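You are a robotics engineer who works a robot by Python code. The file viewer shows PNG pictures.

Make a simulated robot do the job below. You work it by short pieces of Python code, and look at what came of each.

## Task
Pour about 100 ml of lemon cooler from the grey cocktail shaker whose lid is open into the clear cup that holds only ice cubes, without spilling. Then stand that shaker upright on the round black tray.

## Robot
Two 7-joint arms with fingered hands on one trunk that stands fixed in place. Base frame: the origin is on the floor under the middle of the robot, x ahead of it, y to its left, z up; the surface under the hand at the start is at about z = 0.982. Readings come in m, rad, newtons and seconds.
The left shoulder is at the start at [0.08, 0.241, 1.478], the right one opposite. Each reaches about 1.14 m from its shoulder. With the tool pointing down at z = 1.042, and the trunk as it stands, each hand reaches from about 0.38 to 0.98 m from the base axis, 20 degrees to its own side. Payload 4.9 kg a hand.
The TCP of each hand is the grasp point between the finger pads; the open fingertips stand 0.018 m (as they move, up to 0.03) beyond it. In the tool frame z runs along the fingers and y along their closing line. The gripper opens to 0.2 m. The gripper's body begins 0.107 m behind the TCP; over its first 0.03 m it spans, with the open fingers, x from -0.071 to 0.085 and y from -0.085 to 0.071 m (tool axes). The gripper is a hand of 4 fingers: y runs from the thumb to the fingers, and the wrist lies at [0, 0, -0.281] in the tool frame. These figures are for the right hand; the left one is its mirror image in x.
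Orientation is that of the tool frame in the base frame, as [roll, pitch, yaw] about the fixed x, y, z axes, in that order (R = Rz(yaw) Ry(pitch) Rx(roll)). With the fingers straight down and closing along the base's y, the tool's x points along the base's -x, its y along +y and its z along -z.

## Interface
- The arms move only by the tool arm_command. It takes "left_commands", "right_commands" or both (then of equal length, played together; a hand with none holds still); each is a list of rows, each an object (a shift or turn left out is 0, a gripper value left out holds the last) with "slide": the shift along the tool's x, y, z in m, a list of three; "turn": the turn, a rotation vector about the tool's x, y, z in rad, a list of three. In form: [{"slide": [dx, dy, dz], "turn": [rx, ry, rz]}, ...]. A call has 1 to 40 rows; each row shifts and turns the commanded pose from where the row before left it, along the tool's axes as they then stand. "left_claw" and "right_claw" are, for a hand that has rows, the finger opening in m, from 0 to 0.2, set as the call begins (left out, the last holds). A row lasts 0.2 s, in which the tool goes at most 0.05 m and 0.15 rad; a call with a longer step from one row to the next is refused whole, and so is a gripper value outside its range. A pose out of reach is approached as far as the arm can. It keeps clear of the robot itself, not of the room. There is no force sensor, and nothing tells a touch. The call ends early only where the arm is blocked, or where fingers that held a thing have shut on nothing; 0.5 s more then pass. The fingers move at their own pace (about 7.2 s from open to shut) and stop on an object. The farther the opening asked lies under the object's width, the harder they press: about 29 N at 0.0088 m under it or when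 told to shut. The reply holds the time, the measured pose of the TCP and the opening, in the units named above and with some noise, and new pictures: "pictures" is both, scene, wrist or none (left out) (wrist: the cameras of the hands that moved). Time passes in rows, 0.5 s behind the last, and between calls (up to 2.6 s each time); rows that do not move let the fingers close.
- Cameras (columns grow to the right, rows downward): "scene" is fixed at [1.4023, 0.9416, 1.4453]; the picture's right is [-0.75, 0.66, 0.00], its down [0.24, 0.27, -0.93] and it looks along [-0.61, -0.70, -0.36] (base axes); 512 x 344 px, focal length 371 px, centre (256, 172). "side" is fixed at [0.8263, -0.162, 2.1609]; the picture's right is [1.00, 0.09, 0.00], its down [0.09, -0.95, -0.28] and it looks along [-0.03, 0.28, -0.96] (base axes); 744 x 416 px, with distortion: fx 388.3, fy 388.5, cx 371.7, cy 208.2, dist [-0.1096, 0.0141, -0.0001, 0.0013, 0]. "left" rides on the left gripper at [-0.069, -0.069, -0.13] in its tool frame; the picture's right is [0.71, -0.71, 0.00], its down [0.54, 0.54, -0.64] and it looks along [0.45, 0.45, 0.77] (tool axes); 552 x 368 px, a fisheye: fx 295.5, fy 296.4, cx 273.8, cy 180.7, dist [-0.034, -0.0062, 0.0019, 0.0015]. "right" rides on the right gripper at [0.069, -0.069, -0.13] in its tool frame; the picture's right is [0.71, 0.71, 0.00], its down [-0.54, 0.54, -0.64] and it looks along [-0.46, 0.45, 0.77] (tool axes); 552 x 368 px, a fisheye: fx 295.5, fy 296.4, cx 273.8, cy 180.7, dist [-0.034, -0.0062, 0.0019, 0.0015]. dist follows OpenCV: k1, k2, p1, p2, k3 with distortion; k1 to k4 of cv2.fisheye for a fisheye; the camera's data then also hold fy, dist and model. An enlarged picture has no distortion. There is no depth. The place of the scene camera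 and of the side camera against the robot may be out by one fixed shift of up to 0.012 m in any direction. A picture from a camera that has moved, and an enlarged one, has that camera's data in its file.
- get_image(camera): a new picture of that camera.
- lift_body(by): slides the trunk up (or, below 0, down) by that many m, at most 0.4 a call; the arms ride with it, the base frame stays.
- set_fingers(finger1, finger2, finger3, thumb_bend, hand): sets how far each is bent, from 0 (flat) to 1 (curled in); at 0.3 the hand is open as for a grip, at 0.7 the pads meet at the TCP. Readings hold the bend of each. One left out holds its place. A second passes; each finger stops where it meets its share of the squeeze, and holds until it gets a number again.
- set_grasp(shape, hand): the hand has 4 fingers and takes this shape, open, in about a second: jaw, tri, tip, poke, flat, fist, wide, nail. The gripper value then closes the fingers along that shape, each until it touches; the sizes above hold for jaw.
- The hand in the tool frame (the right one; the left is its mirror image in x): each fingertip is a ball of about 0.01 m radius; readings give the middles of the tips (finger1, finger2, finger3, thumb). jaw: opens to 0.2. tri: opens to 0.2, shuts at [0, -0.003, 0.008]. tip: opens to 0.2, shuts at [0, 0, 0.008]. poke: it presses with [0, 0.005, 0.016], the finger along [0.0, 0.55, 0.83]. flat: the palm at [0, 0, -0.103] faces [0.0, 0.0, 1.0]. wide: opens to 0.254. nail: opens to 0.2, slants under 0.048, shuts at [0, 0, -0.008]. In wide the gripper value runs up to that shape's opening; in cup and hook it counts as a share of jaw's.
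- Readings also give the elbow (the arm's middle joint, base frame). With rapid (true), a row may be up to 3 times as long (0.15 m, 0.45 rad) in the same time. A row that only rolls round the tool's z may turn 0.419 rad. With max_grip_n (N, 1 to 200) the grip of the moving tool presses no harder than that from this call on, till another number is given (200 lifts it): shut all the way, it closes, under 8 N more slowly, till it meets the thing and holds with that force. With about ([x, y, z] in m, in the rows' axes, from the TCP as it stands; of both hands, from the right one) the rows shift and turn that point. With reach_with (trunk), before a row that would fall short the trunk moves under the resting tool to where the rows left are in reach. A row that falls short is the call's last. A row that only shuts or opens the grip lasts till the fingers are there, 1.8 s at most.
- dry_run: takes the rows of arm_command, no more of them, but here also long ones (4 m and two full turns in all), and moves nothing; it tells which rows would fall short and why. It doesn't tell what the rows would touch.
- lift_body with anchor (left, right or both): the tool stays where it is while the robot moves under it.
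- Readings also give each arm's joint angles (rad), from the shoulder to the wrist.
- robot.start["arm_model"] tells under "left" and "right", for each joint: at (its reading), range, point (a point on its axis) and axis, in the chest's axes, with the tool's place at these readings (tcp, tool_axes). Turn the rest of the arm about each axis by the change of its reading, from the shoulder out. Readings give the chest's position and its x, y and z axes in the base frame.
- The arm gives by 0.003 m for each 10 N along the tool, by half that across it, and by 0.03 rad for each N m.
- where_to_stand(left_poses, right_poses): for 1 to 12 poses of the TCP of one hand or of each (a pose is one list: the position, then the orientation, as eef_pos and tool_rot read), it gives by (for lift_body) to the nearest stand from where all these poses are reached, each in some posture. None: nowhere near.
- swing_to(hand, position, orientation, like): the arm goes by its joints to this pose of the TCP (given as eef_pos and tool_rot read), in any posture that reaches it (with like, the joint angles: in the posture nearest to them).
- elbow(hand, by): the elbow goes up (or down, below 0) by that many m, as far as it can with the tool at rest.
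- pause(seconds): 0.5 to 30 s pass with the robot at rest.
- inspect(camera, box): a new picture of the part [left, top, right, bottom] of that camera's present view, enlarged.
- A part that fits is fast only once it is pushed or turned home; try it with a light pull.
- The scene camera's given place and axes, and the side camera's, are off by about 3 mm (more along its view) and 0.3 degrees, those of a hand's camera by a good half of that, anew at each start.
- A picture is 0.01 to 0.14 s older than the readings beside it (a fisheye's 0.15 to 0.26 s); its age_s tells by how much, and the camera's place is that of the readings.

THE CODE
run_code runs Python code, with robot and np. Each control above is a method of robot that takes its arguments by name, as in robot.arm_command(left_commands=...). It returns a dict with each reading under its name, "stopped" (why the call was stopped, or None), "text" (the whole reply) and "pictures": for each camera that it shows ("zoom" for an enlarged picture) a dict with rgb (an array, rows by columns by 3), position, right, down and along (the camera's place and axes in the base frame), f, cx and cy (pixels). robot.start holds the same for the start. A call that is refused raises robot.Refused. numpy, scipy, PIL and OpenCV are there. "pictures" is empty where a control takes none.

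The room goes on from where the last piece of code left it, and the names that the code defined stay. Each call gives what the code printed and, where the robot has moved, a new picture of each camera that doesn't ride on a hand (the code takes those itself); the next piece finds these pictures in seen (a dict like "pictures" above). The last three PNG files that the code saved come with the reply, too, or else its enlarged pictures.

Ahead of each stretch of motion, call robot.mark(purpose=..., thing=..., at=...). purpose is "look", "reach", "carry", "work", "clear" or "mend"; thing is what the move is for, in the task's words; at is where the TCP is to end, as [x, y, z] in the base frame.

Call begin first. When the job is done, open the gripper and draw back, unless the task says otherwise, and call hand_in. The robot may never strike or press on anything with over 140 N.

Request:
begin()

```text
The code runs in /workdir/runs/start0.
clock: 0.0
left_eef_pos: [0.6824, 0.4467, 1.3953]
left_tool_rot: [-3.142, -0.001, -3.141]
left_grip_width: 0.2001
left_shape: jaw
left_bend: [0.3, 0.3, 0.3, 0.3]
left_fingertips: [[-0.1105, 0.0001, 0.0074], [-0.0001, 0.1107, 0.0069], [0.1099, -0.0005, 0.0075], [0.0, -0.1094, 0.0075]]
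left_joint angles: [1.042, 1.587, -1.124, 1.602, 1.599, -2.014, 2.14]
left_elbow: [0.3398, 0.6099, 1.5002]
right_eef_pos: [0.7604, -0.1533, 1.3522]
right_tool_rot: [3.141, -0.003, 3.14]
right_grip_width: 0.1995
right_shape: jaw
right_bend: [0.3, 0.3, 0.3, 0.3]
right_fingertips: [[0.1094, -0.0006, 0.0082], [0.0002, 0.1081, 0.0076], [-0.1097, 0.0, 0.0078], [0.0001, -0.1099, 0.0077]]
right_joint angles: [-0.812, 1.644, 1.299, 1.463, 1.531, 1.847, 0.904]
right_elbow: [0.4159, 0.057, 1.5231]
trunk travel left (down, up): [-0.496, 0.344]
chest position: [0.0072, 0.0045, 1.4768]
chest axes: [[1.0, 0.0004, -0.0051], [-0.0004, 1.0, -0.0026], [0.0051, 0.0026, 1.0]]
at 0 s; pictures: scene, side
```

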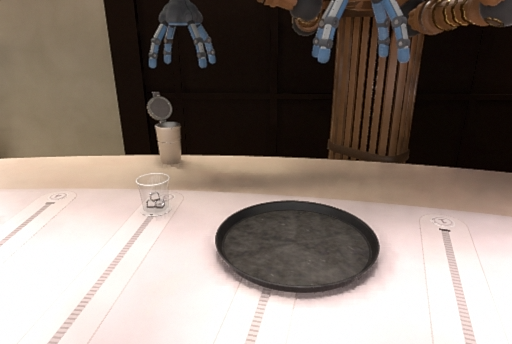

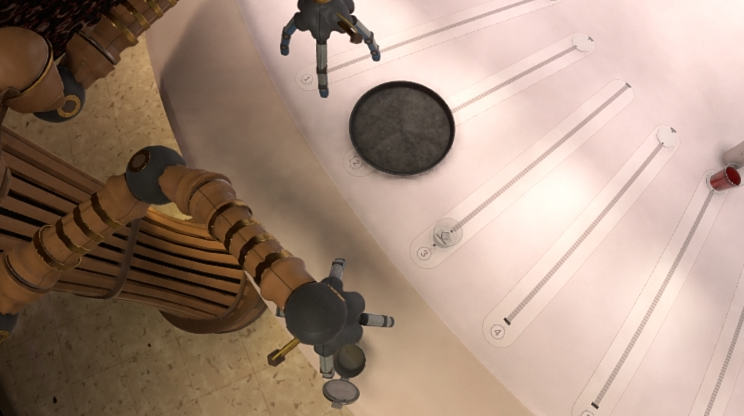

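```python
print(robot.start.keys())
print(robot.start['arm_model'])
for k,v in robot.start['pictures'].items():
    print(k,{a:b for a,b in v.items() if a!='rgb'})
from PIL import Image
def sv(p,name):
    Image.fromarray(p['rgb']).save(name)
z1=robot.inspect(camera='scene',box=[110,80,210,230]); 
z2=robot.inspect(camera='side',box=[300,320,400,416])
z3=robot.inspect(camera='side',box=[410,200,490,270])
for z in (z1,z2,z3): print({a:b for a,b in z['pictures']['zoom'].items() if a!='rgb'}, z['pictures']['zoom']['rgb'].shape)
```

```text
dict_keys(['stopped', 'text', 'clock', 'left_eef_pos', 'left_tool_rot', 'left_grip_width', 'left_shape', 'left_bend', 'left_fingertips', 'left_joint angles', 'left_elbow', 'right_eef_pos', 'right_tool_rot', 'right_grip_width', 'right_shape', 'right_bend', 'right_fingertips', 'right_joint angles', 'right_elbow', 'trunk travel left (down, up)', 'chest position', 'chest axes', 'pictures', 'arm_model'])
{'left': {'at': [1.04109, 1.58598, -1.12469, 1.60151, 1.59802, -2.01376, 2.14047], 'range': [[-1.8675, 1.8675], [-1.15192, 2.16421], [-2.56563, 2.56563], [0.03491, 2.56563], [-2.86234, 2.86234], [-2.00713, 2.00713], [-3.00197, 3.00197]], 'point': [[0.0719, 0.2369, 0.1114], [0.0725, 0.2372, 0.0011], [0.1402, 0.3529, 0.0038], [0.3304, 0.6039, 0.028], [0.4523, 0.5744, 0.0866], [0.6648, 0.4372, 0.2083], [0.6654, 0.4375, 0.1383]], 'axis': [[-0.0051, -0.0026, 1.0], [0.863, -0.5052, 0.0031], [-0.5051, -0.8628, -0.0199], [0.3838, -0.2039, -0.9006], [-0.7571, 0.4889, -0.4333], [-0.5389, -0.8423, -0.0087], [-0.0091, -0.0045, 0.9999]], 'slides': [False, False, False, False, False, False, False], 'tcp': [0.6673, 0.4384, -0.0724], 'tool_axes': [[-1.0, -0.0004, -0.0091], [-0.0005, 1.0, 0.0045], [0.0091, 0.0045, -0.9999]]}, 'right': {'at': [-0.81123, 1.6434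, 1.29852, 1.46259, 1.5303, 1.84691, 0.9046], 'range': [[-1.8675, 1.8675], [-1.15192, 2.16421], [-2.56563, 2.56563], [0.03491, 2.56563], [-2.86234, 2.86234], [-2.00713, 2.00713], [-3.00197, 3.00197]], 'point': [[0.0719, -0.245, 0.1102], [0.0725, -0.2447, -0.0001], [0.1646, -0.1477, 0.0104], [0.4077, 0.0506, 0.0459], [0.5325, 0.0046, 0.0845], [0.7441, -0.1627, 0.1622], [0.7447, -0.1624, 0.0922]], 'axis': [[0.0051, 0.0026, -1.0], [0.7252, -0.6886, 0.0019], [0.6864, 0.7231, 0.0779], [0.248, -0.132, -0.9597], [0.7538, -0.596, 0.2767], [0.6181, 0.786, 0.0094], [0.0092, 0.0047, -0.9999]], 'slides': [False, False, False, False, False, False, False], 'tcp': [0.7467, -0.1614, -0.1185], 'tool_axes': [[-1.0, 0.0002, -0.0092], [0.0001, 1.0, 0.0047], [0.0092, 0.0047, -0.9999]]}}
scene {'position': array([1.4023, 0.9416, 1.4453]), 'right': array([-0.7548,  0.656 ,  0.    ]), 'down': array([ 0.2355,  0.271 , -0.9333]), 'along': array([-0.6122, -0.7045, -0.359 ]), 'f': 370.9, 'cx': 256.0, 'cy': 172.0, 'age_s': 0.042}
right {'position': array([ 0.6926, -0.2236,  1.4832]), 'right': array([-0.7078,  0.7064,  0.    ]), 'down': array([0.5419, 0.5429, 0.6417]), 'along': array([ 0.4533,  0.4543, -0.7669]), 'f': 295.5, 'cx': 273.8, 'cy': 180.7, 'fy': 296.4, 'dist': array([-0.034 , -0.0062,  0.0019,  0.0015]), 'model': 'fisheye', 'age_s': 0.242}
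left {'position': array([0.7516, 0.377 , 1.5262]), 'right': array([-0.7071, -0.7071,  0.0013]), 'down': array([-0.5401,  0.5412,  0.6445]), 'along': array([-0.4563,  0.455 , -0.7646]), 'f': 295.5, 'cx': 273.8, 'cy': 180.7, 'fy': 296.4, 'dist': array([-0.034 , -0.0062,  0.0019,  0.0015]), 'model': 'fisheye', 'age_s': 0.159}
side {'position': array([ 0.8263, -0.162 ,  2.1609]), 'right': array([0.996 , 0.0888, 0.    ]), 'down': array([ 0.0852, -0.9549, -0.2845]), 'along': array([-0.0253,  0.2834, -0.9587]), 'f': 388.3, 'cx': 371.7, 'cy': 208.2, 'fy': 388.5, 'dist': array([-1.096e-01,  1.410e-02, -1.000e-04,  1.300e-03,  0.000e+00]), 'model': 'radial', 'age_s': 0.04}
{'position': array([1.4023, 0.9416, 1.4453]), 'right': array([-0.7548,  0.656 ,  0.    ]), 'down': array([ 0.2355,  0.271 , -0.9333]), 'along': array([-0.6122, -0.7045, -0.359 ]), 'f': 850.5, 'cx': 476.2, 'cy': 211.0, 'age_s': 0.042} (344, 512, 3)
{'position': array([ 0.8263, -0.162 ,  2.1609]), 'right': array([0.996 , 0.0888, 0.    ]), 'down': array([ 0.0852, -0.9549, -0.2845]), 'along': array([-0.0253,  0.2834, -0.9587]), 'f': 1574.7, 'cx': 464.3, 'cy': -457.5, 'age_s': 0.04} (417, 744, 3)
{'position': array([ 0.8263, -0.162 ,  2.1609]), 'right': array([0.996 , 0.0888, 0.    ]), 'down': array([ 0.0852, -0.9549, -0.2845]), 'along': array([-0.0253,  0.2834, -0.9587]), 'f': 2285.0, 'cx': -93.1, 'cy': 48.6, 'age_s': 0.04} (417, 744, 3)
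at 0 s; pictures: 002_zoom.png, 003_zoom.png, 004_zoom.png
```

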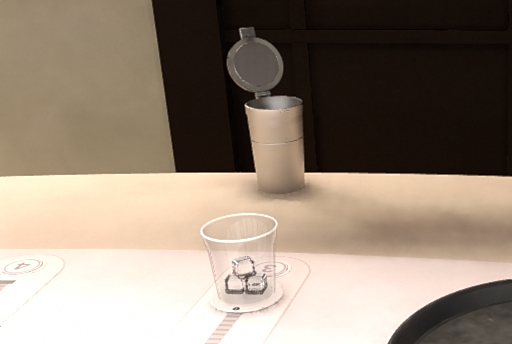

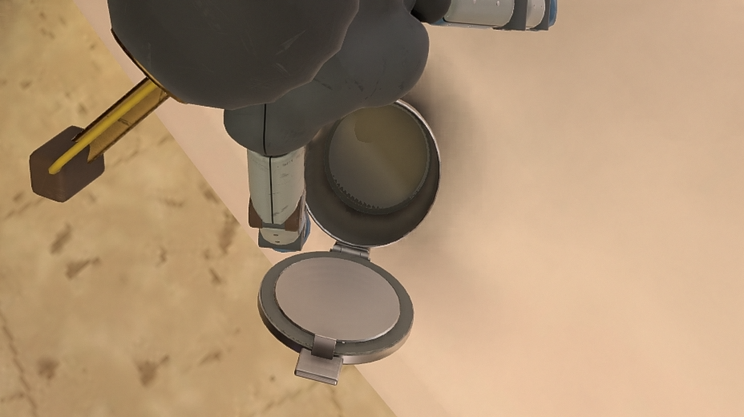

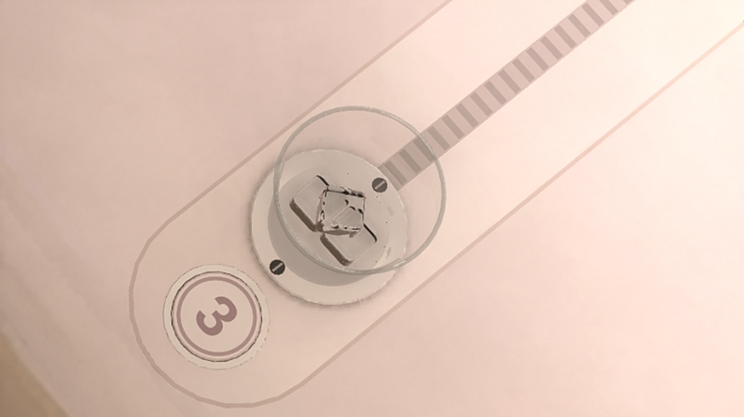

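```python
S={}
S['sh_scene']=robot.inspect(camera='scene',box=[138,88,198,170])['pictures']['zoom']
S['cup_scene']=robot.inspect(camera='scene',box=[125,166,185,222])['pictures']['zoom']
S['sh_side']=z2['pictures']['zoom']; S['cup_side']=z3['pictures']['zoom']
r=robot.get_image(camera='right'); S['r0']=r['pictures']['right']
l=robot.get_image(camera='left'); S['l0']=l['pictures']['left']
sv(S['sh_scene'],'a.png'); sv(S['cup_scene'],'b.png')
Image.fromarray(np.hstack([S['r0']['rgb'],S['l0']['rgb']])).save('c.png')
for k in S: print(k,{a:b for a,b in S[k].items() if a!='rgb'})
```

```text
sh_scene {'position': array([1.4023, 0.9416, 1.4453]), 'right': array([-0.7548,  0.656 ,  0.    ]), 'down': array([ 0.2355,  0.271 , -0.9333]), 'along': array([-0.6122, -0.7045, -0.359 ]), 'f': 1555.8, 'cx': 625.2, 'cy': 352.4, 'age_s': 0.042}
cup_scene {'position': array([1.4023, 0.9416, 1.4453]), 'right': array([-0.7548,  0.656 ,  0.    ]), 'down': array([ 0.2355,  0.271 , -0.9333]), 'along': array([-0.6122, -0.7045, -0.359 ]), 'f': 2278.2, 'cx': 876.4, 'cy': 36.9, 'age_s': 0.042}
sh_side {'position': array([ 0.8263, -0.162 ,  2.1609]), 'right': array([0.996 , 0.0888, 0.    ]), 'down': array([ 0.0852, -0.9549, -0.2845]), 'along': array([-0.0253,  0.2834, -0.9587]), 'f': 1574.7, 'cx': 464.3, 'cy': -457.5, 'age_s': 0.04}
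cup_side {'position': array([ 0.8263, -0.162 ,  2.1609]), 'right': array([0.996 , 0.0888, 0.    ]), 'down': array([ 0.0852, -0.9549, -0.2845]), 'along': array([-0.0253,  0.2834, -0.9587]), 'f': 2285.0, 'cx': -93.1, 'cy': 48.6, 'age_s': 0.04}
r0 {'position': array([ 0.6926, -0.2236,  1.4832]), 'right': array([-0.7078,  0.7064,  0.    ]), 'down': array([0.5419, 0.5429, 0.6417]), 'along': array([ 0.4533,  0.4543, -0.7669]), 'f': 295.5, 'cx': 273.8, 'cy': 180.7, 'fy': 296.4, 'dist': array([-0.034 , -0.0062,  0.0019,  0.0015]), 'model': 'fisheye', 'age_s': 0.242}
l0 {'position': array([0.7516, 0.377 , 1.5262]), 'right': array([-0.7071, -0.7071,  0.0013]), 'down': array([-0.5401,  0.5412,  0.6445]), 'along': array([-0.4563,  0.455 , -0.7646]), 'f': 295.5, 'cx': 273.8, 'cy': 180.7, 'fy': 296.4, 'dist': array([-0.034 , -0.0062,  0.0019,  0.0015]), 'model': 'fisheye', 'age_s': 0.159}
at 0 s; pictures: a.png, b.png, c.png
```

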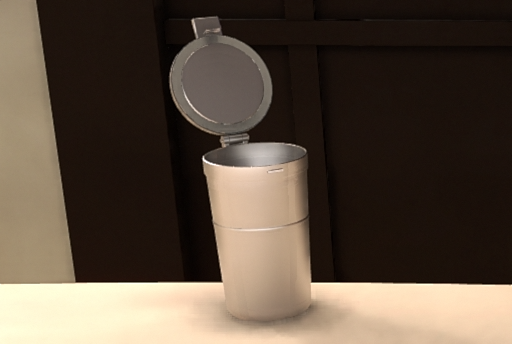

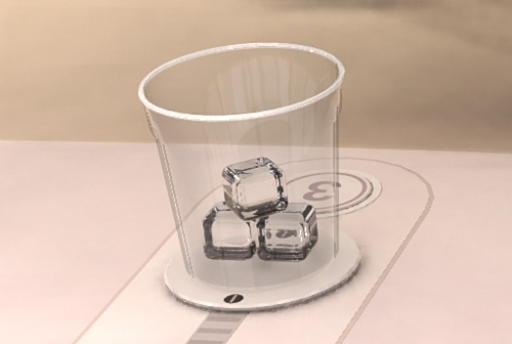

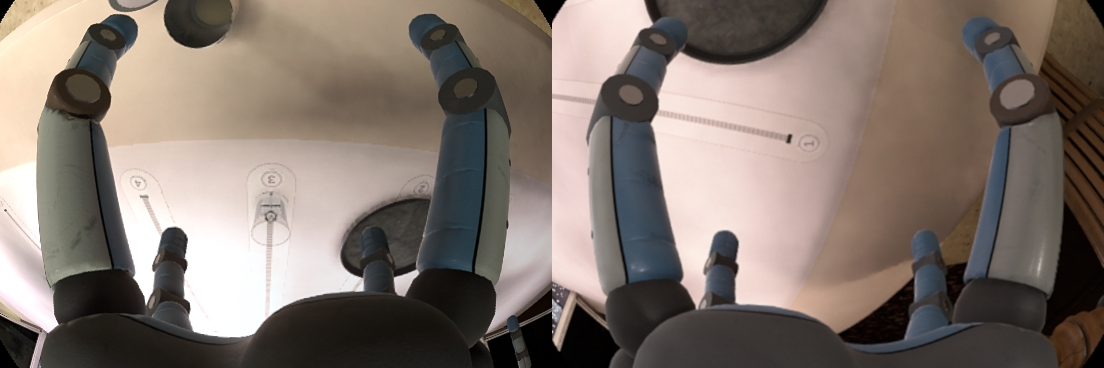

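```python
import cv2
def ray(p,u,v):
    f=p['f']; fy=p.get('fy',f)
    K=np.array([[f,0,p['cx']],[0,fy,p['cy']],[0,0,1.]])
    pt=np.array([[[u,v]]],float)
    m=p.get('model')
    if m=='fisheye': x,y=cv2.fisheye.undistortPoints(pt,K,np.array(p['dist']))[0,0]
    elif m=='radial': x,y=cv2.undistortPoints(pt,K,np.array(p['dist']))[0,0]
    else: x,y=(u-p['cx'])/f,(v-p['cy'])/fy
    d=x*p['right']+y*p['down']+p['along']
    return np.array(p['position']),d/np.linalg.norm(d)
def proj(p,X):
    X=np.atleast_2d(X)-p['position']
    c=np.stack([X@p['right'],X@p['down'],X@p['along']],1)
    f=p['f']; fy=p.get('fy',f)
    K=np.array([[f,0,p['cx']],[0,fy,p['cy']],[0,0,1.]])
    m=p.get('model')
    if m=='fisheye': return cv2.fisheye.projectPoints(c[None],np.zeros(3),np.zeros(3),K,np.array(p['dist']))[0][0]
    if m=='radial': return cv2.projectPoints(c,np.zeros(3),np.zeros(3),K,np.array(p['dist']))[0][:,0]
    return np.stack([c[:,0]/c[:,2]*f+p['cx'],c[:,1]/c[:,2]*fy+p['cy']],1)
def onz(p,u,v,z):
    o,d=ray(p,u,v); return o+d*(z-o[2])/d[2]
def tri(*obs):
    A=np.zeros((3,3));b=np.zeros(3);R=[ray(*o) for o in obs]
    for o,d in R:
        M=np.eye(3)-np.outer(d,d);A+=M;b+=M@o
    X=np.linalg.solve(A,b)
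    return X,[np.linalg.norm(np.cross(X-o,d)) for o,d in R]
np.set_printoptions(precision=4,suppress=True)
print('cup rim',tri((S['cup_scene'],242,81),(S['cup_side'],360,190)))
print('screw',tri((S['cup_scene'],234,298),(S['cup_side'],379.5,185)))
print('3',tri((S['cup_scene'],322,191),(S['cup_side'],216,317)))
print('sh rim',tri((S['sh_scene'],255,155),(S['sh_side'],370,172)))
print('hinge',tri((S['sh_scene'],235,139),(S['sh_side'],351,250)))
print('tab',tri((S['sh_scene'],205,18),(S['sh_side'],316,378)))
S['r_sh']=robot.inspect(camera='right',box=[100,0,250,80])['pictures']['zoom']
S['tray_side']=robot.inspect(camera='side',box=[330,70,480,190])['pictures']['zoom']
S['tray_scene']=robot.inspect(camera='scene',box=[205,185,395,305])['pictures']['zoom']
```

```text
cup rim (array([1.023 , 0.1036, 1.0866]), [np.float64(0.0015169828404129025), np.float64(0.001516982840412894)])
screw (array([1.0479, 0.1279, 1.0032]), [np.float64(0.0012893568618904457), np.float64(0.0012893568618905166)])
3 (array([0.967 , 0.0518, 1.0009]), [np.float64(0.0011332023594127529), np.float64(0.001133202359412728)])
sh rim (array([ 0.7782, -0.2631,  1.1213]), [np.float64(0.0013888768939257512), np.float64(0.0013888768939257072)])
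hinge (array([ 0.7724, -0.3077,  1.1266]), [np.float64(0.002152840942006413), np.float64(0.002152840942006055)])
tab (array([ 0.7657, -0.3579,  1.2261]), [np.float64(0.0018420414248073835), np.float64(0.001842041424807456)])
at 0 s; pictures: 009_zoom.png, 010_zoom.png, 011_zoom.png
```

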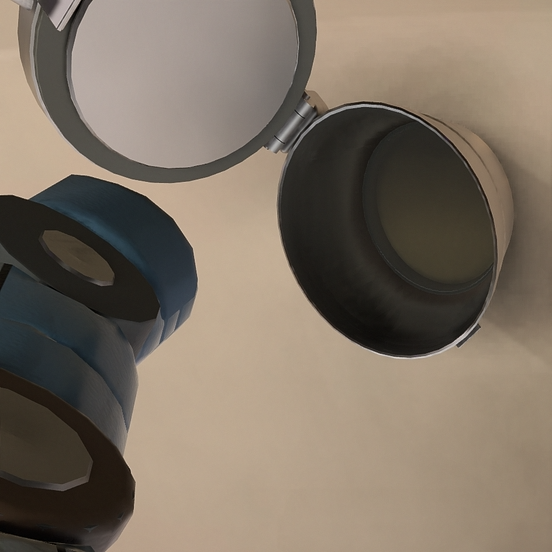

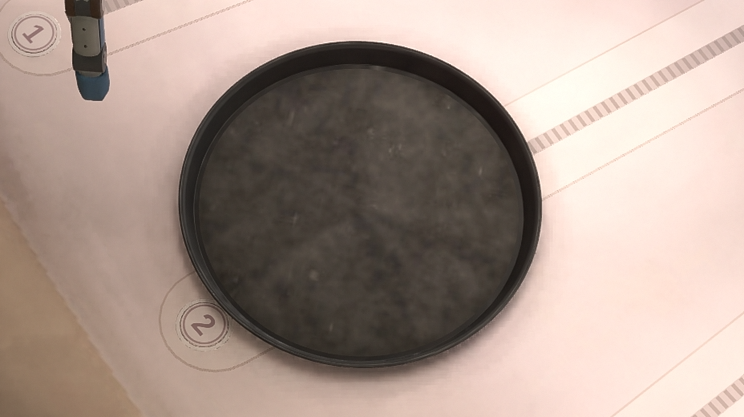

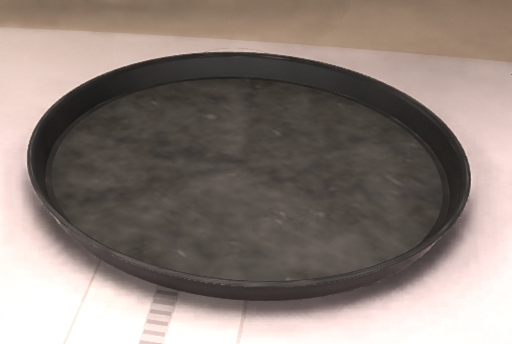

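```python
S['r_cup']=robot.inspect(camera='right',box=[230,160,315,255])['pictures']['zoom']
S['l_1']=robot.inspect(camera='left',box=[215,110,295,175])['pictures']['zoom']
S['side_1']=robot.inspect(camera='side',box=[285,55,345,100])['pictures']['zoom']
for k in ['r_cup','l_1','r_sh']: print(k,{a:b for a,b in S[k].items() if a!='rgb'})
```

```text
r_cup {'position': array([ 0.6926, -0.2236,  1.4832]), 'right': array([-0.7078,  0.7064,  0.    ]), 'down': array([0.5419, 0.5429, 0.6417]), 'along': array([ 0.4533,  0.4543, -0.7669]), 'f': 1675.8, 'cx': 283.4, 'cy': 117.8, 'age_s': 0.242}
l_1 {'position': array([0.7516, 0.377 , 1.5262]), 'right': array([-0.7071, -0.7071,  0.0013]), 'down': array([-0.5401,  0.5412,  0.6445]), 'along': array([-0.4563,  0.455 , -0.7646]), 'f': 1972.3, 'cx': 406.6, 'cy': 538.8, 'age_s': 0.159}
r_sh {'position': array([ 0.6926, -0.2236,  1.4832]), 'right': array([-0.7078,  0.7064,  0.    ]), 'down': array([0.5419, 0.5429, 0.6417]), 'along': array([ 0.4533,  0.4543, -0.7669]), 'f': 744.9, 'cx': 614.8, 'cy': 727.1, 'age_s': 0.242}
at 0 s; pictures: 012_zoom.png, 013_zoom.png, 014_zoom.png
```

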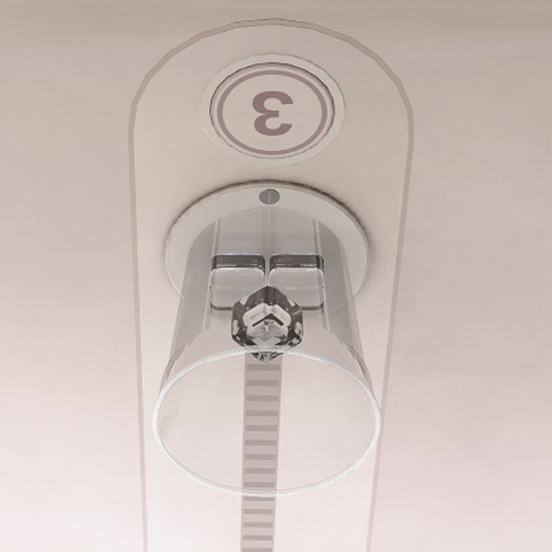

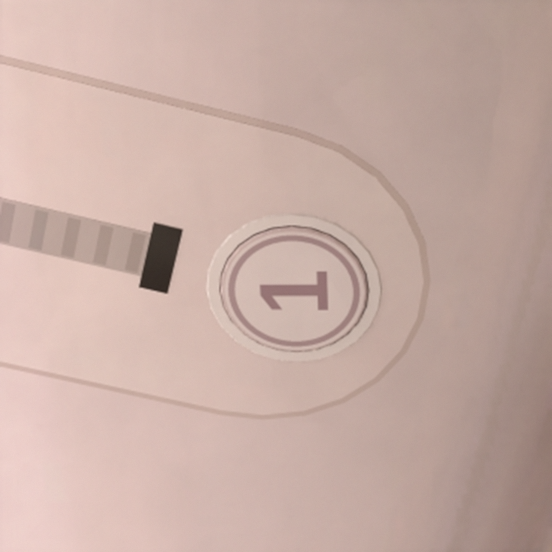

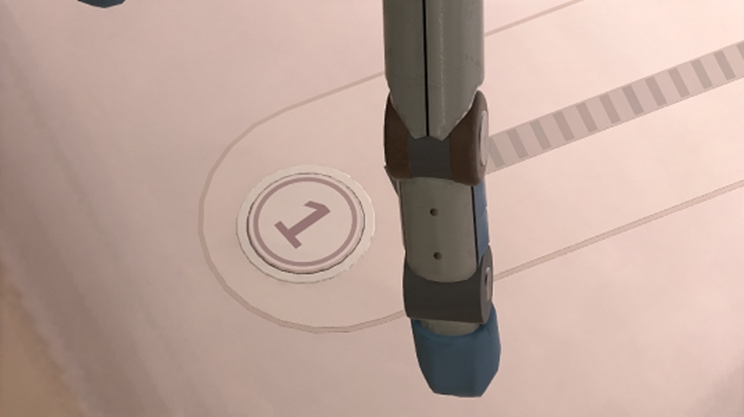

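```python
from scipy.optimize import least_squares
S['scene_1']=robot.inspect(camera='scene',box=[415,205,475,245])['pictures']['zoom']
S['sh_scene2']=robot.inspect(camera='scene',box=[146,115,192,168])['pictures']['zoom']
S['r_sh2']=robot.inspect(camera='right',box=[160,0,242,55])['pictures']['zoom']
for k in ['scene_1','sh_scene2','r_sh2']: print(k,{a:b for a,b in S[k].items() if a!='rgb'})
```

```text
scene_1 {'position': array([1.4023, 0.9416, 1.4453]), 'right': array([-0.7548,  0.656 ,  0.    ]), 'down': array([ 0.2355,  0.271 , -0.9333]), 'along': array([-0.6122, -0.7045, -0.359 ]), 'f': 3164.7, 'cx': -1356.8, 'cy': -280.3, 'age_s': 0.042}
sh_scene2 {'position': array([1.4023, 0.9416, 1.4453]), 'right': array([-0.7548,  0.656 ,  0.    ]), 'down': array([ 0.2355,  0.271 , -0.9333]), 'along': array([-0.6122, -0.7045, -0.359 ]), 'f': 2407.1, 'cx': 820.7, 'cy': 370.0, 'age_s': 0.042}
r_sh2 {'position': array([ 0.6926, -0.2236,  1.4832]), 'right': array([-0.7078,  0.7064,  0.    ]), 'down': array([0.5419, 0.5429, 0.6417]), 'along': array([ 0.4533,  0.4543, -0.7669]), 'f': 1501.8, 'cx': 725.8, 'cy': 1193.5, 'age_s': 0.242}
at 0 s; pictures: 015_zoom.png, 016_zoom.png, 017_zoom.png
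```

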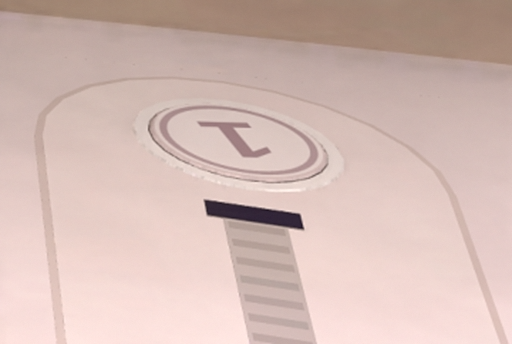

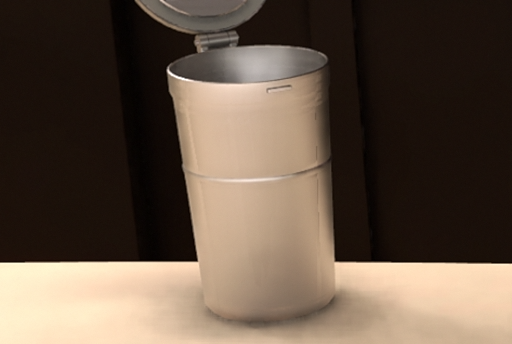

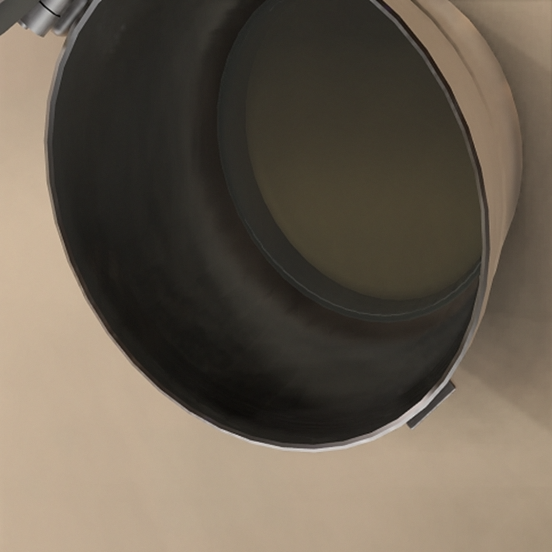

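```python
from scipy.spatial.transform import Rotation as Rot
camof=lambda k:'scene' if 'scene' in k else 'side' if 'side' in k else 'right' if k.startswith('r') else 'left'
CAMS=['scene','side','right','left']
pts={'3':[('cup_scene',322,191),('cup_side',216,317),('r_cup',272.5,111)],
'screwA':[('cup_side',277.5,267),('r_cup',269,197)],
'screwB':[('cup_scene',234,298),('cup_side',379.5,185)],
'hinge':[('sh_scene2',216,40),('sh_side',351,250),('r_sh',291,124)],
'1':[('side_1',305,222),('l_1',294,290),('scene_1',238,140)],
'latch':[('sh_scene2',279,89),('r_sh2',432,406)]}
circ={'cuprim':([1.023,.1036,1.0866,.043],{'cup_scene':[(140,93),(344,70),(265,45),(215,118),(170,62),(300,103)],'cup_side':[(275,185),(446,195),(355,107),(365,273)],'r_cup':[(154,422),(380,422),(267,351),(267,494)]}),
'shrim':([.778,-.263,1.121,.043],{'sh_scene2':[(167,70),(328,59),(265,45),(230,83)],'sh_side':[(440,172),(370,247),(400,99),(307,205)],'r_sh':[(277,195),(365,101),(498,255),(415,359),(322,318),(460,152)],'r_sh2':[(46,150),(305,451),(489,220),(95,310)]}),
'tray':([.89,.43,1.02,.16],{'tray_side':[(179,203),(542,205),(360,41),(360,367)],'tray_scene':[(27,160),(470,178),(240,52),(262,287)]}),
}
def adj(k,P):
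    c=camof(k); i=CAMS.index(c); q=P[3+6*i:9+6*i]
    p=dict(S[k]); R=Rot.from_rotvec(q[3:]).as_matrix()
    p['position']=S[k]['position']+q[:3]+(P[:3] if i<2 else 0)
    for a in('right','down','along'): p[a]=R@S[k][a]
    return p
th=np.linspace(0,2*np.pi,721)
def cpts(c): return np.stack([c[0]+c[3]*np.cos(th),c[1]+c[3]*np.sin(th),c[2]+0*th],1)
def cdist(p,c,uv):
    Q=proj(p,cpts(c)); out=[]
    for u in uv:
        i=np.argmin(np.linalg.norm(Q[:-1]-u,axis=1)); t=Q[i+1]-Q[i-1 if i else -2]; t/=np.linalg.norm(t)
        out.append(t[0]*(u[1]-Q[i][1])-t[1]*(u[0]-Q[i][0]))
    return np.array(out)
x0=list(np.zeros(27))
for n,o in pts.items(): x0+=list(tri(*[(S[k],u,v) for k,u,v in o])[0])
for n,(c,o) in circ.items(): x0+=c
def res(x):
    P=x[:27]; r=list(P[:3]/0.007)
    for i in range(4):
        s=1 if i<2 else .55
        r+=list(P[3+6*i:6+6*i]/(0.002*s))+list(P[6+6*i:9+6*i]/(0.0035*s+(0.001 if i>1 else 0)))
    j=27
    for n,o in pts.items():
        for k,u,v in o: r+=list((proj(adj(k,P),x[j:j+3])[0]-[u,v])/1.5)
        j+=3
    for n,(c,o) in circ.items():
        for k,uv in o.items(): r+=list(cdist(adj(k,P),x[j:j+4],np.array(uv,float))/1.2)
        j+=4
    return np.array(r)
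sol=least_squares(res,np.array(x0),x_scale=0.01,diff_step=None); x=sol.x; P=x[:27]
print('cost',sol.cost,len(sol.fun),len(x)); print(P[:3],P[3:].reshape(4,6))
sd=np.sqrt(np.diag(np.linalg.inv(sol.jac.T@sol.jac)))
j=27;F={}
for n in pts: print(n,x[j:j+3],sd[j:j+3]);F[n]=x[j:j+3];j+=3
for n in circ: print(n,x[j:j+4],sd[j:j+4]);F[n]=x[j:j+4];j+=4
```

```text
cost 11.575324754709923 97 57
[0.0082 0.0018 0.0028] [[-0.0006  0.0002 -0.0006 -0.0004 -0.0032 -0.0017]
 [ 0.0012 -0.0001  0.0009  0.0023 -0.0017  0.0006]
 [-0.0002  0.0003  0.0001  0.0025 -0.0007 -0.0011]
 [ 0.     -0.0003 -0.0002 -0.0015 -0.0003  0.0005]]
3 [0.9774 0.057  1.0037] [0.0016 0.0016 0.0023]
screwA [1.0075 0.085  1.0064] [0.0018 0.0018 0.0028]
screwB [1.0582 0.1333 1.0065] [0.0017 0.0017 0.0023]
hinge [ 0.7818 -0.3034  1.1276] [0.0014 0.0015 0.0027]
1 [0.538  0.638  1.0061] [0.0017 0.002  0.0027]
latch [ 0.7943 -0.2121  1.1187] [0.0014 0.0013 0.0025]
cuprim [1.033  0.1093 1.0903 0.0408] [0.0016 0.0016 0.002  0.0002]
shrim [ 0.788  -0.2568  1.1236  0.0439] [0.0014 0.0013 0.0025 0.0003]
tray [0.8825 0.4689 1.0268 0.1749] [0.0016 0.0018 0.0023 0.0006]
at 0 s; pictures: none, as the robot has not moved
```

```python
A={k:adj(k,P) for k in S}
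def fitzr(c,obs,z0,r0):
    f=lambda q:np.concatenate([cdist(A[k],[c[0],c[1],q[0],q[1]],np.array(uv,float)) for k,uv in obs.items()])
    s=least_squares(f,[z0,r0],x_scale=.01); return s.x,s.fun
c=F['shrim']
print('bottom',fitzr(c,{'sh_scene2':[(204,303),(335,291),(270,322),(230,319),(310,313)]},.99,.036))
print('band',fitzr(c,{'sh_scene2':[(183,168),(332,157),(250,181)]},1.07,.04))
print('liq outer',fitzr(c,{'r_sh2':[(218,110),(260,250),(380,321),(470,280)]},1.03,.036))
print('liq inner',fitzr(c,{'r_sh2':[(245,110),(290,240),(400,300)]},1.03,.036))
S['sh_side2']=robot.inspect(camera='side',box=[325,338,375,384])['pictures']['zoom']; A['sh_side2']=adj('sh_side2',P)
c=F['cuprim']
print('cup bottom',fitzr(c,{'cup_scene':[(187,268),(336,252),(262,289)]},1.01,.03))
print('disc',fitzr(c,{'cup_scene':[(165,275),(361,250),(245,308)],'r_cup':[(165,255),(369,255),(268,184)]},1.01,.04))
S['far_side']=robot.inspect(camera='side',box=[660,110,744,220])['pictures']['zoom']
S['sh_scene3']=robot.inspect(camera='scene',box=[0,120,330,230])['pictures']['zoom']
```

```text
bottom (array([0.9842, 0.0374]), array([-1.0765,  1.1981,  1.1546, -0.646 , -0.4248]))
band (array([1.0679, 0.0416]), array([-0.9824,  0.809 ,  0.2817]))
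liq outer (array([1.0234, 0.036 ]), array([-0.3775, -0.0958,  0.6628, -0.2042]))
liq inner (array([0.995 , 0.0359]), array([ 0.3786, -0.2644, -0.132 ]))
cup bottom (array([1.0083, 0.0311]), array([ 0.3045, -0.3685,  0.0858]))
disc (array([1.0051, 0.0409]), array([-1.0216,  0.9364,  0.0884,  1.0579, -0.881 , -0.133 ]))
at 0 s; pictures: 018_zoom.png, 019_zoom.png, 020_zoom.png
```

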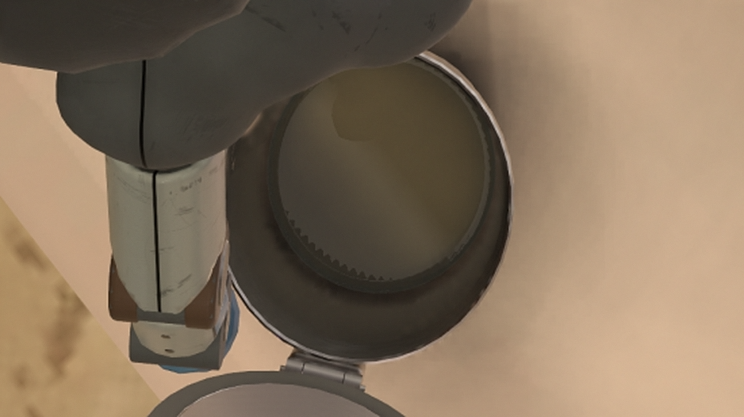

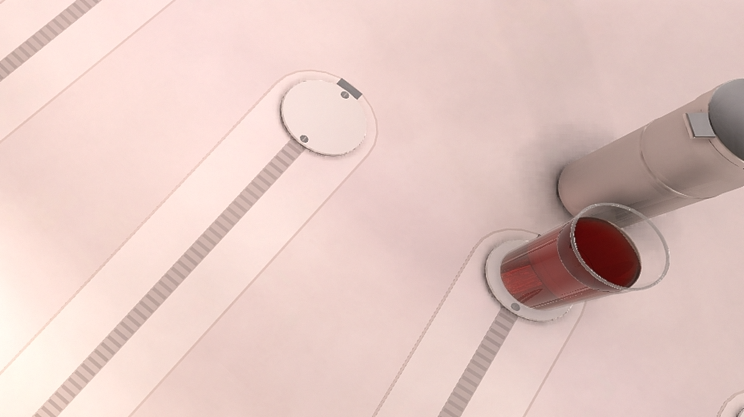

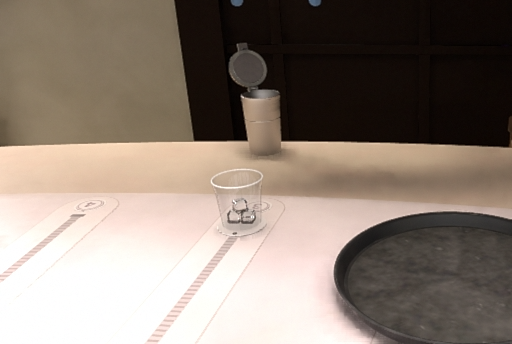

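```python
c=F['shrim']
o1={'r_sh2':[(218,110),(260,250),(380,321),(470,280)],'sh_side2':[(264,170),(380,293),(497,165),(295,255),(470,245)]}
o2={'r_sh2':[(245,110),(290,240),(400,300)],'sh_side2':[(277,175),(380,281),(488,170)]}
print('outer',fitzr(c,o1,1.03,.036)); print('inner',fitzr(c,o2,1.0,.036))
print('outer side',fitzr(c,{'sh_side2':o1['sh_side2']},1.03,.036)); print('inner side',fitzr(c,{'sh_side2':o2['sh_side2']},1.0,.036))
# finger geometry in the tool frame
pc=dict(S['r0']); pc.update(position=np.array([.069,-.069,-.13]),right=np.array([.7071,.7071,0]),down=np.array([-.542,.542,-.642]),along=np.array([-.454,.454,.767]))
for n,uv in dict(mid=(466,87),dist=(438,34),tip=(425,28),base=(440,310)).items():
    o,d=ray(pc,*uv)
    print(n,[o+d*(y-o[1])/d[1] for y in (0,-.011,-.014)])
S['lh_scene']=robot.inspect(camera='scene',box=[135,0,235,80])['pictures']['zoom']
S['lh_side']=robot.inspect(camera='side',box=[255,245,405,395])['pictures']['zoom']
im=S['r_sh']['rgb'].astype(float); Image.fromarray(np.clip(255*(im/255)**.5,0,255).astype(np.uint8)[80:380,250:540]).resize((870,900),Image.BICUBIC).save('a.png')
sv(S['lh_scene'],'b.png'); sv(S['lh_side'],'c.png')
```

```text
outer (array([1.0204, 0.037 ]), array([-1.433 , -0.4307, -1.2101, -4.2473,  3.4679,  2.309 ,  0.2073,
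        3.7143, -0.2287]))
inner (array([0.9992, 0.0352]), array([-0.5921, -1.7774,  0.1085,  1.8905,  4.3459, -3.9308]))
outer side (array([1.028 , 0.0371]), array([ 1.3513, -0.778 ,  0.5171,  0.4632, -1.4635]))
inner side (array([1.0195, 0.0342]), array([-0.3472,  0.2557,  0.0696]))
mid [array([ 0.0977,  0.    , -0.0437]), array([ 0.0931, -0.011 , -0.0574]), array([ 0.0919, -0.014 , -0.0612])]
dist [array([0.113, 0.   , 0.002]), array([ 0.106 , -0.011 , -0.0191]), array([ 0.1041, -0.014 , -0.0248])]
tip [array([0.1127, 0.    , 0.0164]), array([ 0.1058, -0.011 , -0.007 ]), array([ 0.1039, -0.014 , -0.0133])]
base [array([ 0.055 ,  0.    , -0.1068]), array([ 0.0572, -0.011 , -0.1105]), array([ 0.0578, -0.014 , -0.1115])]
at 0 s; pictures: a.png, b.png, c.png
```

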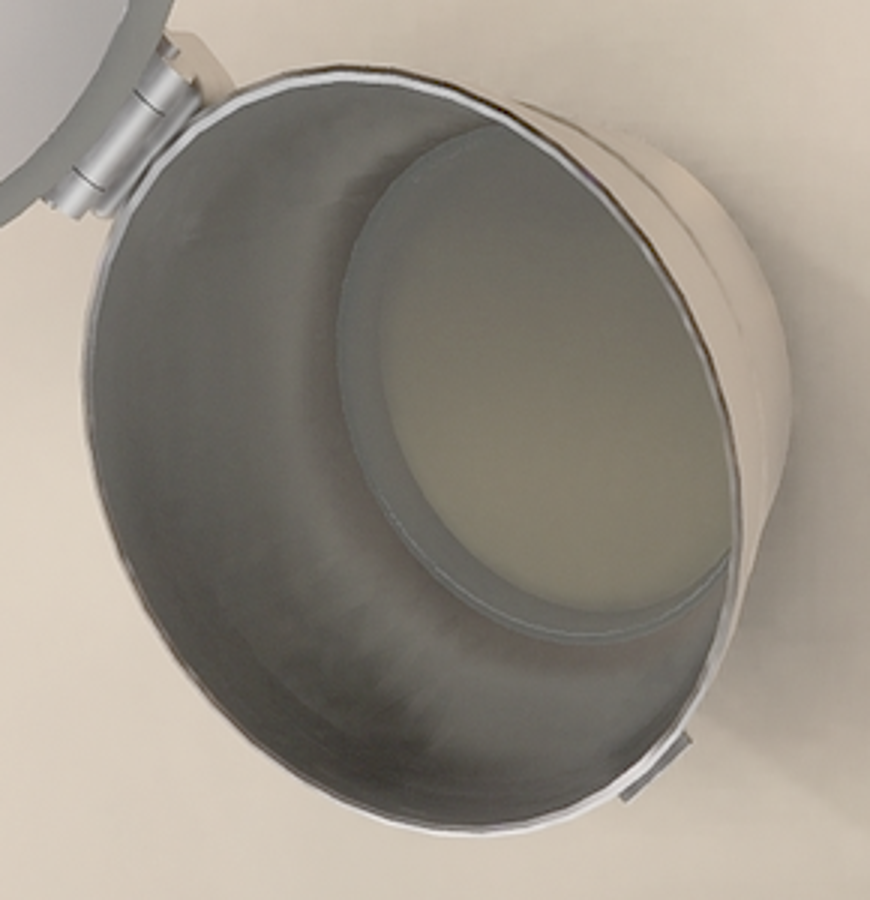

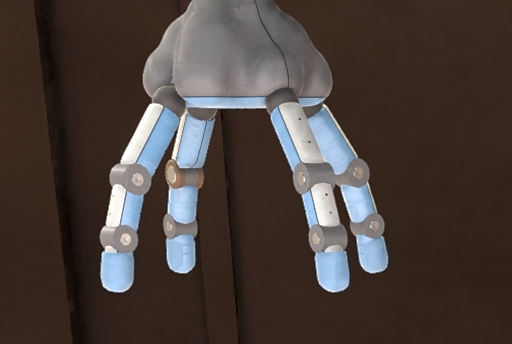

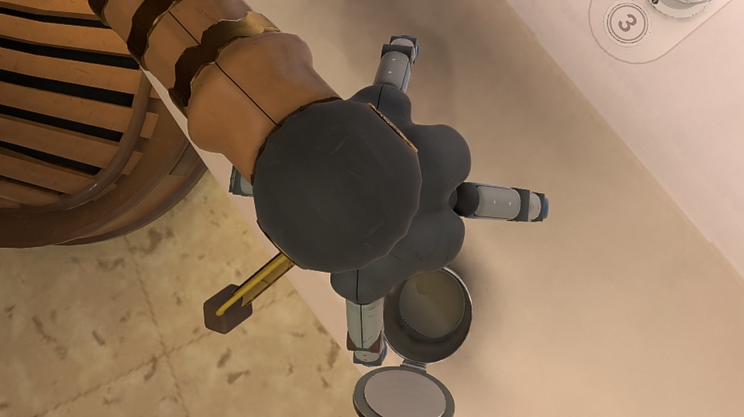

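```python
from scipy.spatial.transform import Slerp
D=np.radians
M=robot.start['arm_model']['right']
CH=np.array(robot.start['chest position']); CA=np.array(robot.start['chest axes']).T
def fk(q,ch=None):
    ch=CH if ch is None else ch
    R=np.eye(3);t=np.zeros(3);ps=[];ax=[]
    for i in range(7):
        p=R@M['point'][i]+t;a=R@M['axis'][i];ps.append(CA@p+ch);ax.append(CA@a)
        Ri=Rot.from_rotvec(a/np.linalg.norm(a)*(q[i]-M['at'][i])).as_matrix()
        R=Ri@R;t=Ri@(t-p)+p
    return CA@(R@M['tcp']+t)+ch,CA@R@np.array(M['tool_axes']).T,np.array(ps),np.array(ax)
def ik(q,p,R,ch=None):
    q=np.array(q,float)
    for it in range(60):
        pp,RR,ps,ax=fk(q,ch); e=np.r_[p-pp,.3*Rot.from_matrix(R@RR.T).as_rotvec()]
        if np.linalg.norm(e)<1e-4:break
        J=np.vstack([np.cross(ax,pp-ps).T,.3*ax.T]); q+=J.T@np.linalg.solve(J@J.T+1e-4*np.eye(6),e)
    return q,np.linalg.norm(e)
def Rside(al,ph):
    z=np.array([np.cos(ph)*np.cos(al),np.cos(ph)*np.sin(al),-np.sin(ph)]);u=np.array([np.sin(ph)*np.cos(al),np.sin(ph)*np.sin(al),np.cos(ph)])
    w=np.cross(z,u);return np.stack([(u+w)/2**.5,(w-u)/2**.5,z],1)
def pose(r): return np.array(r['right_eef_pos']),Rot.from_euler('xyz',r['right_tool_rot']).as_matrix()
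def rows(p0,R0,path):
    out=[]
    for p,R in path:
        out.append({'slide':[float(v) for v in R0.T@(p-p0)],'turn':[float(v) for v in Rot.from_matrix(R0.T@R).as_rotvec()]});p0,R0=p,R
    return out
def mx(rs): return len(rs),max(np.linalg.norm(r['slide']) for r in rs),max(np.linalg.norm(r['turn']) for r in rs)
sm=lambda s:s*s*(3-2*s)
def lin(a,b,n,ease=sm):
    sl=Slerp([0,1],Rot.from_matrix([a[1],b[1]]))
    return [(a[0]+(b[0]-a[0])*ease(i/n),sl(min(1,ease(i/n))).as_matrix()) for i in range(1,n+1)]
p0,R0=pose(robot.start); q0=np.array(robot.start['right_joint angles'])
print(fk(q0)[:2],p0)
Rz=lambda a:Rot.from_euler('z',a).as_matrix(); Ry=lambda a:Rot.from_euler('y',a).as_matrix()
SH=np.array([.788,-.2568,1.1236]); CUP=F['cuprim'][:3].copy()
def plan(al,ph,psi):
    Rg=Rside(D(al),D(ph)); pg=np.array([SH[0],SH[1],1.051])-.016*Rg[:,2]
    Rs=Rz(D(-3)); Rrel=Rs.T@Rg; prel=Rs.T@(pg-SH)
    def at(lip,ps,t):
        R=Rz(D(ps))@Ry(D(t)); return np.array(lip)+R@(prel-[.044,0,0]),R@Rrel
    lip=CUP+[0,0,.04]-.012*Rz(D(psi))[:,0]
    Rt=Rside(D(35),D(ph))
    return [(p0,R0),(pg-.1*Rg[:,2],Rg),(pg,Rg),(pg+[0,0,.06],Rg),at(lip+[0,0,.03],psi,45),at(lip,psi,62),at(lip,psi,80),at(lip+[0,0,.04],psi,45),(np.array([.86,.45,1.12]),Rt),(np.array([.86,.45,1.08]),Rt)]
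for al,ph,psi in [(-55,18,90),(-50,18,80),(-8,18,100)]:
    W=plan(al,ph,psi); q=q0; print(al,ph,psi)
    for a,b in zip(W[:-1],W[1:]):
        m6=9
        for p,R in lin(a,b,20,lambda s:s): q,e=ik(q,p,R); m6=min(m6,abs(q[5]))
        print(q.round(2),round(e,4),round(m6,2),fk(q)[2][3].round(2),b[0].round(3))
    print(robot.dry_run(right_commands=rows(p0,R0,W[1:]))['text'])
```

```text
(array([ 0.7533, -0.1562,  1.355 ]), array([[-1.    , -0.0015,  0.0046],
       [-0.0014,  1.    ,  0.0036],
       [-0.0046,  0.0035, -1.    ]])) [ 0.7604 -0.1533  1.3522]
-55 18 90
[-1.4   0.6   1.27  1.64  1.46  1.12  0.36] 0.0 1.12 [0.16 0.01 1.12] [ 0.725 -0.166  1.087]
[-1.2   0.6   1.26  1.54  1.5   0.97  0.36] 0.0 0.97 [ 0.21 -0.01  1.12] [ 0.779 -0.244  1.056]
[-1.2   0.66  1.25  1.64  1.52  0.98  0.22] 0.0 0.97 [0.22 0.01 1.13] [ 0.779 -0.244  1.116]
[-0.63  0.95  0.75  1.13  2.82  1.02 -1.95] 0.0 0.71 [ 0.4  -0.04  1.24] [1.021 0.012 1.15 ]
[-0.63  0.96  0.64  1.05  2.56  1.01 -1.91] 0.0 1.01 [ 0.41 -0.03  1.25] [1.021 0.013 1.146]
[-0.62  1.02  0.51  0.92  2.28  1.05 -1.86] 0.0 1.01 [ 0.42 -0.02  1.27] [1.021 0.021 1.171]
[-0.63  0.96  0.75  1.14  2.81  1.04 -1.96] 0.0 1.04 [ 0.41 -0.04  1.25] [1.021 0.012 1.16 ]
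[-1.1   0.99  0.97  0.81  2.86  0.32 -1.3 ] 0.0 0.32 [0.28 0.09 1.25] [0.86 0.45 1.12]
[-1.06  0.98  0.95  0.7   2.89  0.22 -1.31] 0.0 0.22 [0.3  0.08 1.25] [0.86 0.45 1.08]
every row is in reach
right fingertips at the last pose, as now bent (base frame): [[0.928, 0.403, 1.152], [0.89, 0.375, 1.005], [0.801, 0.502, 1.005], [0.839, 0.53, 1.152]]
-50 18 80
[-1.49  0.54  1.33  1.74  1.57  1.07  0.27] 0.0 1.07 [ 0.14 -0.01  1.1 ] [ 0.717 -0.172  1.087]
[-1.25  0.56  1.3   1.61  1.6   0.91  0.27] 0.0 0.91 [ 0.19 -0.02  1.1 ] [ 0.778 -0.245  1.056]
[-1.25  0.62  1.28  1.71  1.63  0.92  0.12] 0.0 0.91 [0.2  0.   1.12] [ 0.778 -0.245  1.116]
[-0.69  0.98  0.81  1.15  2.66  1.06 -1.81] 0.0 0.78 [ 0.4  -0.02  1.25] [1.005 0.014 1.151]
[-0.67  1.02  0.69  1.    2.38  1.09 -1.75] 0.0 1.06 [ 0.41 -0.01  1.27] [1.005 0.015 1.147]
[-0.63  1.12  0.55  0.75  2.11  1.17 -1.66] 0.0001 1.09 [ 0.43 -0.01  1.31] [1.007 0.025 1.172]
[-0.7   0.99  0.81  1.16  2.65  1.08 -1.82] 0.0 1.08 [ 0.4  -0.01  1.25] [1.005 0.014 1.161]
[-1.1   0.99  0.97  0.81  2.86  0.32 -1.3 ] 0.0 0.32 [0.28 0.09 1.25] [0.86 0.45 1.12]
[-1.06  0.98  0.95  0.7   2.89  0.22 -1.31] 0.0 0.22 [0.3  0.08 1.25] [0.86 0.45 1.08]
every row is in reach
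right fingertips at the last pose, as now bent (base frame): [[0.928, 0.403, 1.152], [0.89, 0.375, 1.005], [0.801, 0.501, 1.005], [0.839, 0.53, 1.152]]
-8 18 100
[-2.25  0.34  2.33  2.23  3.    0.73 -0.9 ] 0.0 0.73 [ 0.03 -0.13  1.05] [ 0.679 -0.241  1.087]
[-2.15  0.05  2.13  1.97  2.89  0.71 -0.58] 0.0001 0.71 [ 0.11 -0.22  1.03] [ 0.773 -0.255  1.056]
[-2.18 -0.04  2.1   2.07  2.89  0.87 -0.51] 0.0 0.71 [ 0.13 -0.25  1.03] [ 0.773 -0.255  1.116]
[-20.66   1.49  11.34  -0.42  30.91  16.12  42.12] 1.3534 0.9 [-0.06  0.19  1.45] [1.049 0.009 1.154]
[-71.73 100.36  77.23 297.82  68.28  60.24 256.1 ] 1.4953 0.39 [ 0.17 -0.25  1.04] [1.049 0.011 1.151]
[-233.84   23.48  212.94  355.07   36.06  136.6   642.97] 1.3803 1.59 [-0.04 -0.67  1.48] [1.047 0.022 1.177]
[-138.07   74.01  357.48  515.57    2.93   30.76  530.09] 1.4614 9 [-0.34 -0.14  1.36] [1.049 0.009 1.164]
[-154.91   55.27  353.66  552.49    6.73   50.36  531.15] 0.0001 9 [0.29 0.14 1.36] [0.86 0.45 1.12]
[-154.86   55.41  353.13  552.61    7.16   50.27  531.25] 0.0 9 [0.29 0.1  1.28] [0.86 0.45 1.08]
right hand would fall short: row 4, 5, 6, 7, 8, 9 (row 4: joint 1, 5 at its end (1 is at the shoulder); short by 0.371 m and 1.85 rad; another posture of the arm reaches the last pose; with reach_with the robot looks for a place from which the rows are in reach)
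right fingertips at the last pose, as now bent (base frame): [[0.928, 0.403, 1.152], [0.89, 0.375, 1.005], [0.801, 0.501, 1.005], [0.839, 0.53, 1.152]]
at 0 s; pictures: scene, side
```

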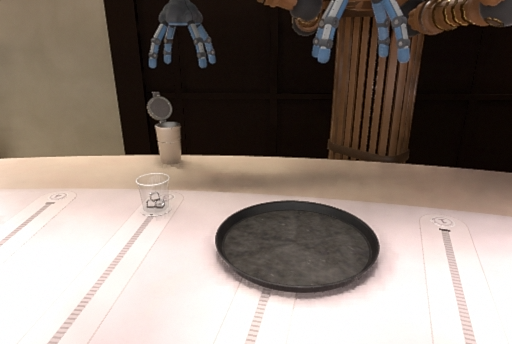

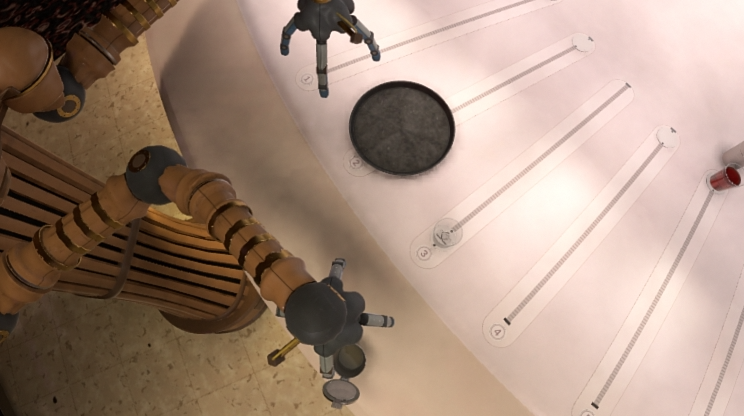

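```python
def handpts(width):
    rt=width/2+.01; k=(rt-.06)/.05
    J=np.array([[.058,-.11],[.073+.02*k,-.05-.007*k],[.07+.036*k,-.01-.01*k],[rt,.018-.01*k*k]])
    pts=[];rad=[]
    for d in ([1,0],[0,1],[-1,0],[0,-1]):
        for i,(a,b) in enumerate(zip(J[:-1],J[1:])):
            for s in np.linspace(0,1,5):
                r,z=a+(b-a)*s; pts.append([d[0]*r,d[1]*r,z]); rad.append(.015 if i<2 else .015-.003*s)
    pts+=[[0,0,-.16],[.069,-.069,-.14],[0,0,-.281]]; rad+=[.075,.022,.065]
    return np.array(pts),np.array(rad)
def dcone(X,c,z0,z1,r0,r1):
    r=np.linalg.norm(X[:,:2]-c[:2],axis=1); zz=np.clip(X[:,2],z0,z1); dr=r-(r0+(r1-r0)*(zz-z0)/(z1-z0)); dz=abs(X[:,2]-zz)
    return np.where(dz>0,np.hypot(np.maximum(dr,0),dz),dr)
hd=np.array([np.cos(D(-97.6)),np.sin(D(-97.6)),0]); ld=hd*np.sin(D(29))+np.array([0,0,np.cos(D(29))]); ln=hd*np.cos(D(29))-np.array([0,0,np.sin(D(29))]); lc=F['hinge']+.05*ld+.004*ln
def dlid(X):
    v=X-lc; h=v@ln; r=np.linalg.norm(v-np.outer(h,ln),axis=1); return np.hypot(np.maximum(r-.047,0),np.maximum(abs(h)-.008,0))
def clear(p,R,w):
    H,rad=handpts(w); X=H@R.T+p
    return np.array([(dcone(X,SH,.982,1.124,.0374,.044)-rad).min(),(dlid(X)-rad).min(),(X[:,2]-rad-.982).min(),(np.linalg.norm(X-F['hinge'],axis=1)-rad-.012).min()])
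AL,PH=-55,18
Rg=Rside(D(AL),D(PH)); pg=np.array([SH[0],SH[1],1.052])-.015*Rg[:,2]
ppre=pg-.095*Rg[:,2]+[0,0,.008]
def bez(Pn,s):
    Pn=[np.array(p,float) for p in Pn]
    while len(Pn)>1: Pn=[a+(b-a)*s for a,b in zip(Pn[:-1],Pn[1:])]
    return Pn[0]
n=20; sl=Slerp([0,1],Rot.from_matrix([R0,Rg]))
path1=[(bez([p0,p0+[-.05,.03,-.08],ppre-.06*Rg[:,2]+[0,0,.03],ppre],sm(i/n)),sl(sm(i/n)).as_matrix()) for i in range(1,n+1)]
for i,(p,R) in enumerate(path1): print(p,clear(p,R,max(.166,.2-.005*i)))
for s in np.linspace(0,1,8): p=ppre+.09*s*Rg[:,2]; print(p,clear(p,Rg,.166))
rs=rows(p0,R0,path1); print(mx(rs)); print(robot.dry_run(right_commands=rs+rows(*path1[-1],plan(AL,PH,90)[2:]))['text'])
```

```text
[ 0.7593 -0.1527  1.3505] [0.2075 0.1418 0.3474 0.1967]
[ 0.7563 -0.1509  1.3454] [0.2044 0.1415 0.3384 0.1946]
[ 0.7517 -0.1482  1.3371] [0.1997 0.1407 0.3248 0.1912]
[ 0.7459 -0.145   1.3258] [0.1932 0.1394 0.307  0.1866]
[ 0.7396 -0.1416  1.3116] [0.1847 0.1378 0.2857 0.1806]
[ 0.733  -0.1384  1.2947] [0.1707 0.1361 0.2616 0.1734]
[ 0.7267 -0.1357  1.2757] [0.1554 0.1347 0.2356 0.1651]
[ 0.7211 -0.1338  1.255 ] [0.1405 0.1338 0.2085 0.1563]
[ 0.7165 -0.133   1.2333] [0.1279 0.1334 0.1808 0.1479]
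[ 0.7132 -0.1334  1.2113] [0.1176 0.1331 0.1537 0.14  ]
[ 0.7112 -0.1351  1.1899] [0.1042 0.1327 0.1283 0.1333]
[ 0.7107 -0.1381  1.1697] [0.0905 0.1319 0.1053 0.1281]
[ 0.7114 -0.1421  1.1514] [0.0784 0.122  0.0855 0.1246]
[ 0.7134 -0.1471  1.1355] [0.0684 0.1112 0.0692 0.1226]
[ 0.7161 -0.1525  1.1222] [0.0607 0.1012 0.0564 0.1217]
[ 0.7193 -0.158   1.1116] [0.0552 0.0921 0.0469 0.1116]
[ 0.7226 -0.1631  1.1037] [0.0517 0.0844 0.0403 0.1028]
[ 0.7254 -0.1673  1.0983] [0.0495 0.0784 0.0362 0.0959]
[ 0.7273 -0.1701  1.0951] [0.0484 0.0746 0.0339 0.0915]
[ 0.728  -0.1711  1.094 ] [0.0481 0.0733 0.0332 0.0899]
[ 0.728  -0.1711  1.094 ] [0.0481 0.0733 0.0332 0.0899]
[ 0.735  -0.1811  1.09  ] [0.0386 0.0611 0.0293 0.0778]
[ 0.742  -0.1911  1.086 ] [0.03   0.0492 0.0253 0.0658]
[ 0.749  -0.2012  1.0821] [0.0225 0.0377 0.0213 0.0542]
[ 0.756  -0.2112  1.0781] [0.0163 0.0267 0.0173 0.0429]
[ 0.7631 -0.2212  1.0741] [0.0121 0.0168 0.0134 0.0324]
[ 0.7701 -0.2312  1.0702] [0.0102 0.0094 0.0094 0.023 ]
[ 0.7771 -0.2412  1.0662] [0.0092 0.0033 0.0054 0.0157]
(20, np.float64(0.022212878926401926), np.float64(0.13500361505734026))
every row is in reach
right fingertips at the last pose, as now bent (base frame): [[0.928, 0.403, 1.152], [0.89, 0.375, 1.005], [0.801, 0.502, 1.005], [0.839, 0.53, 1.152]]
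at 0 s; pictures: scene, side
```

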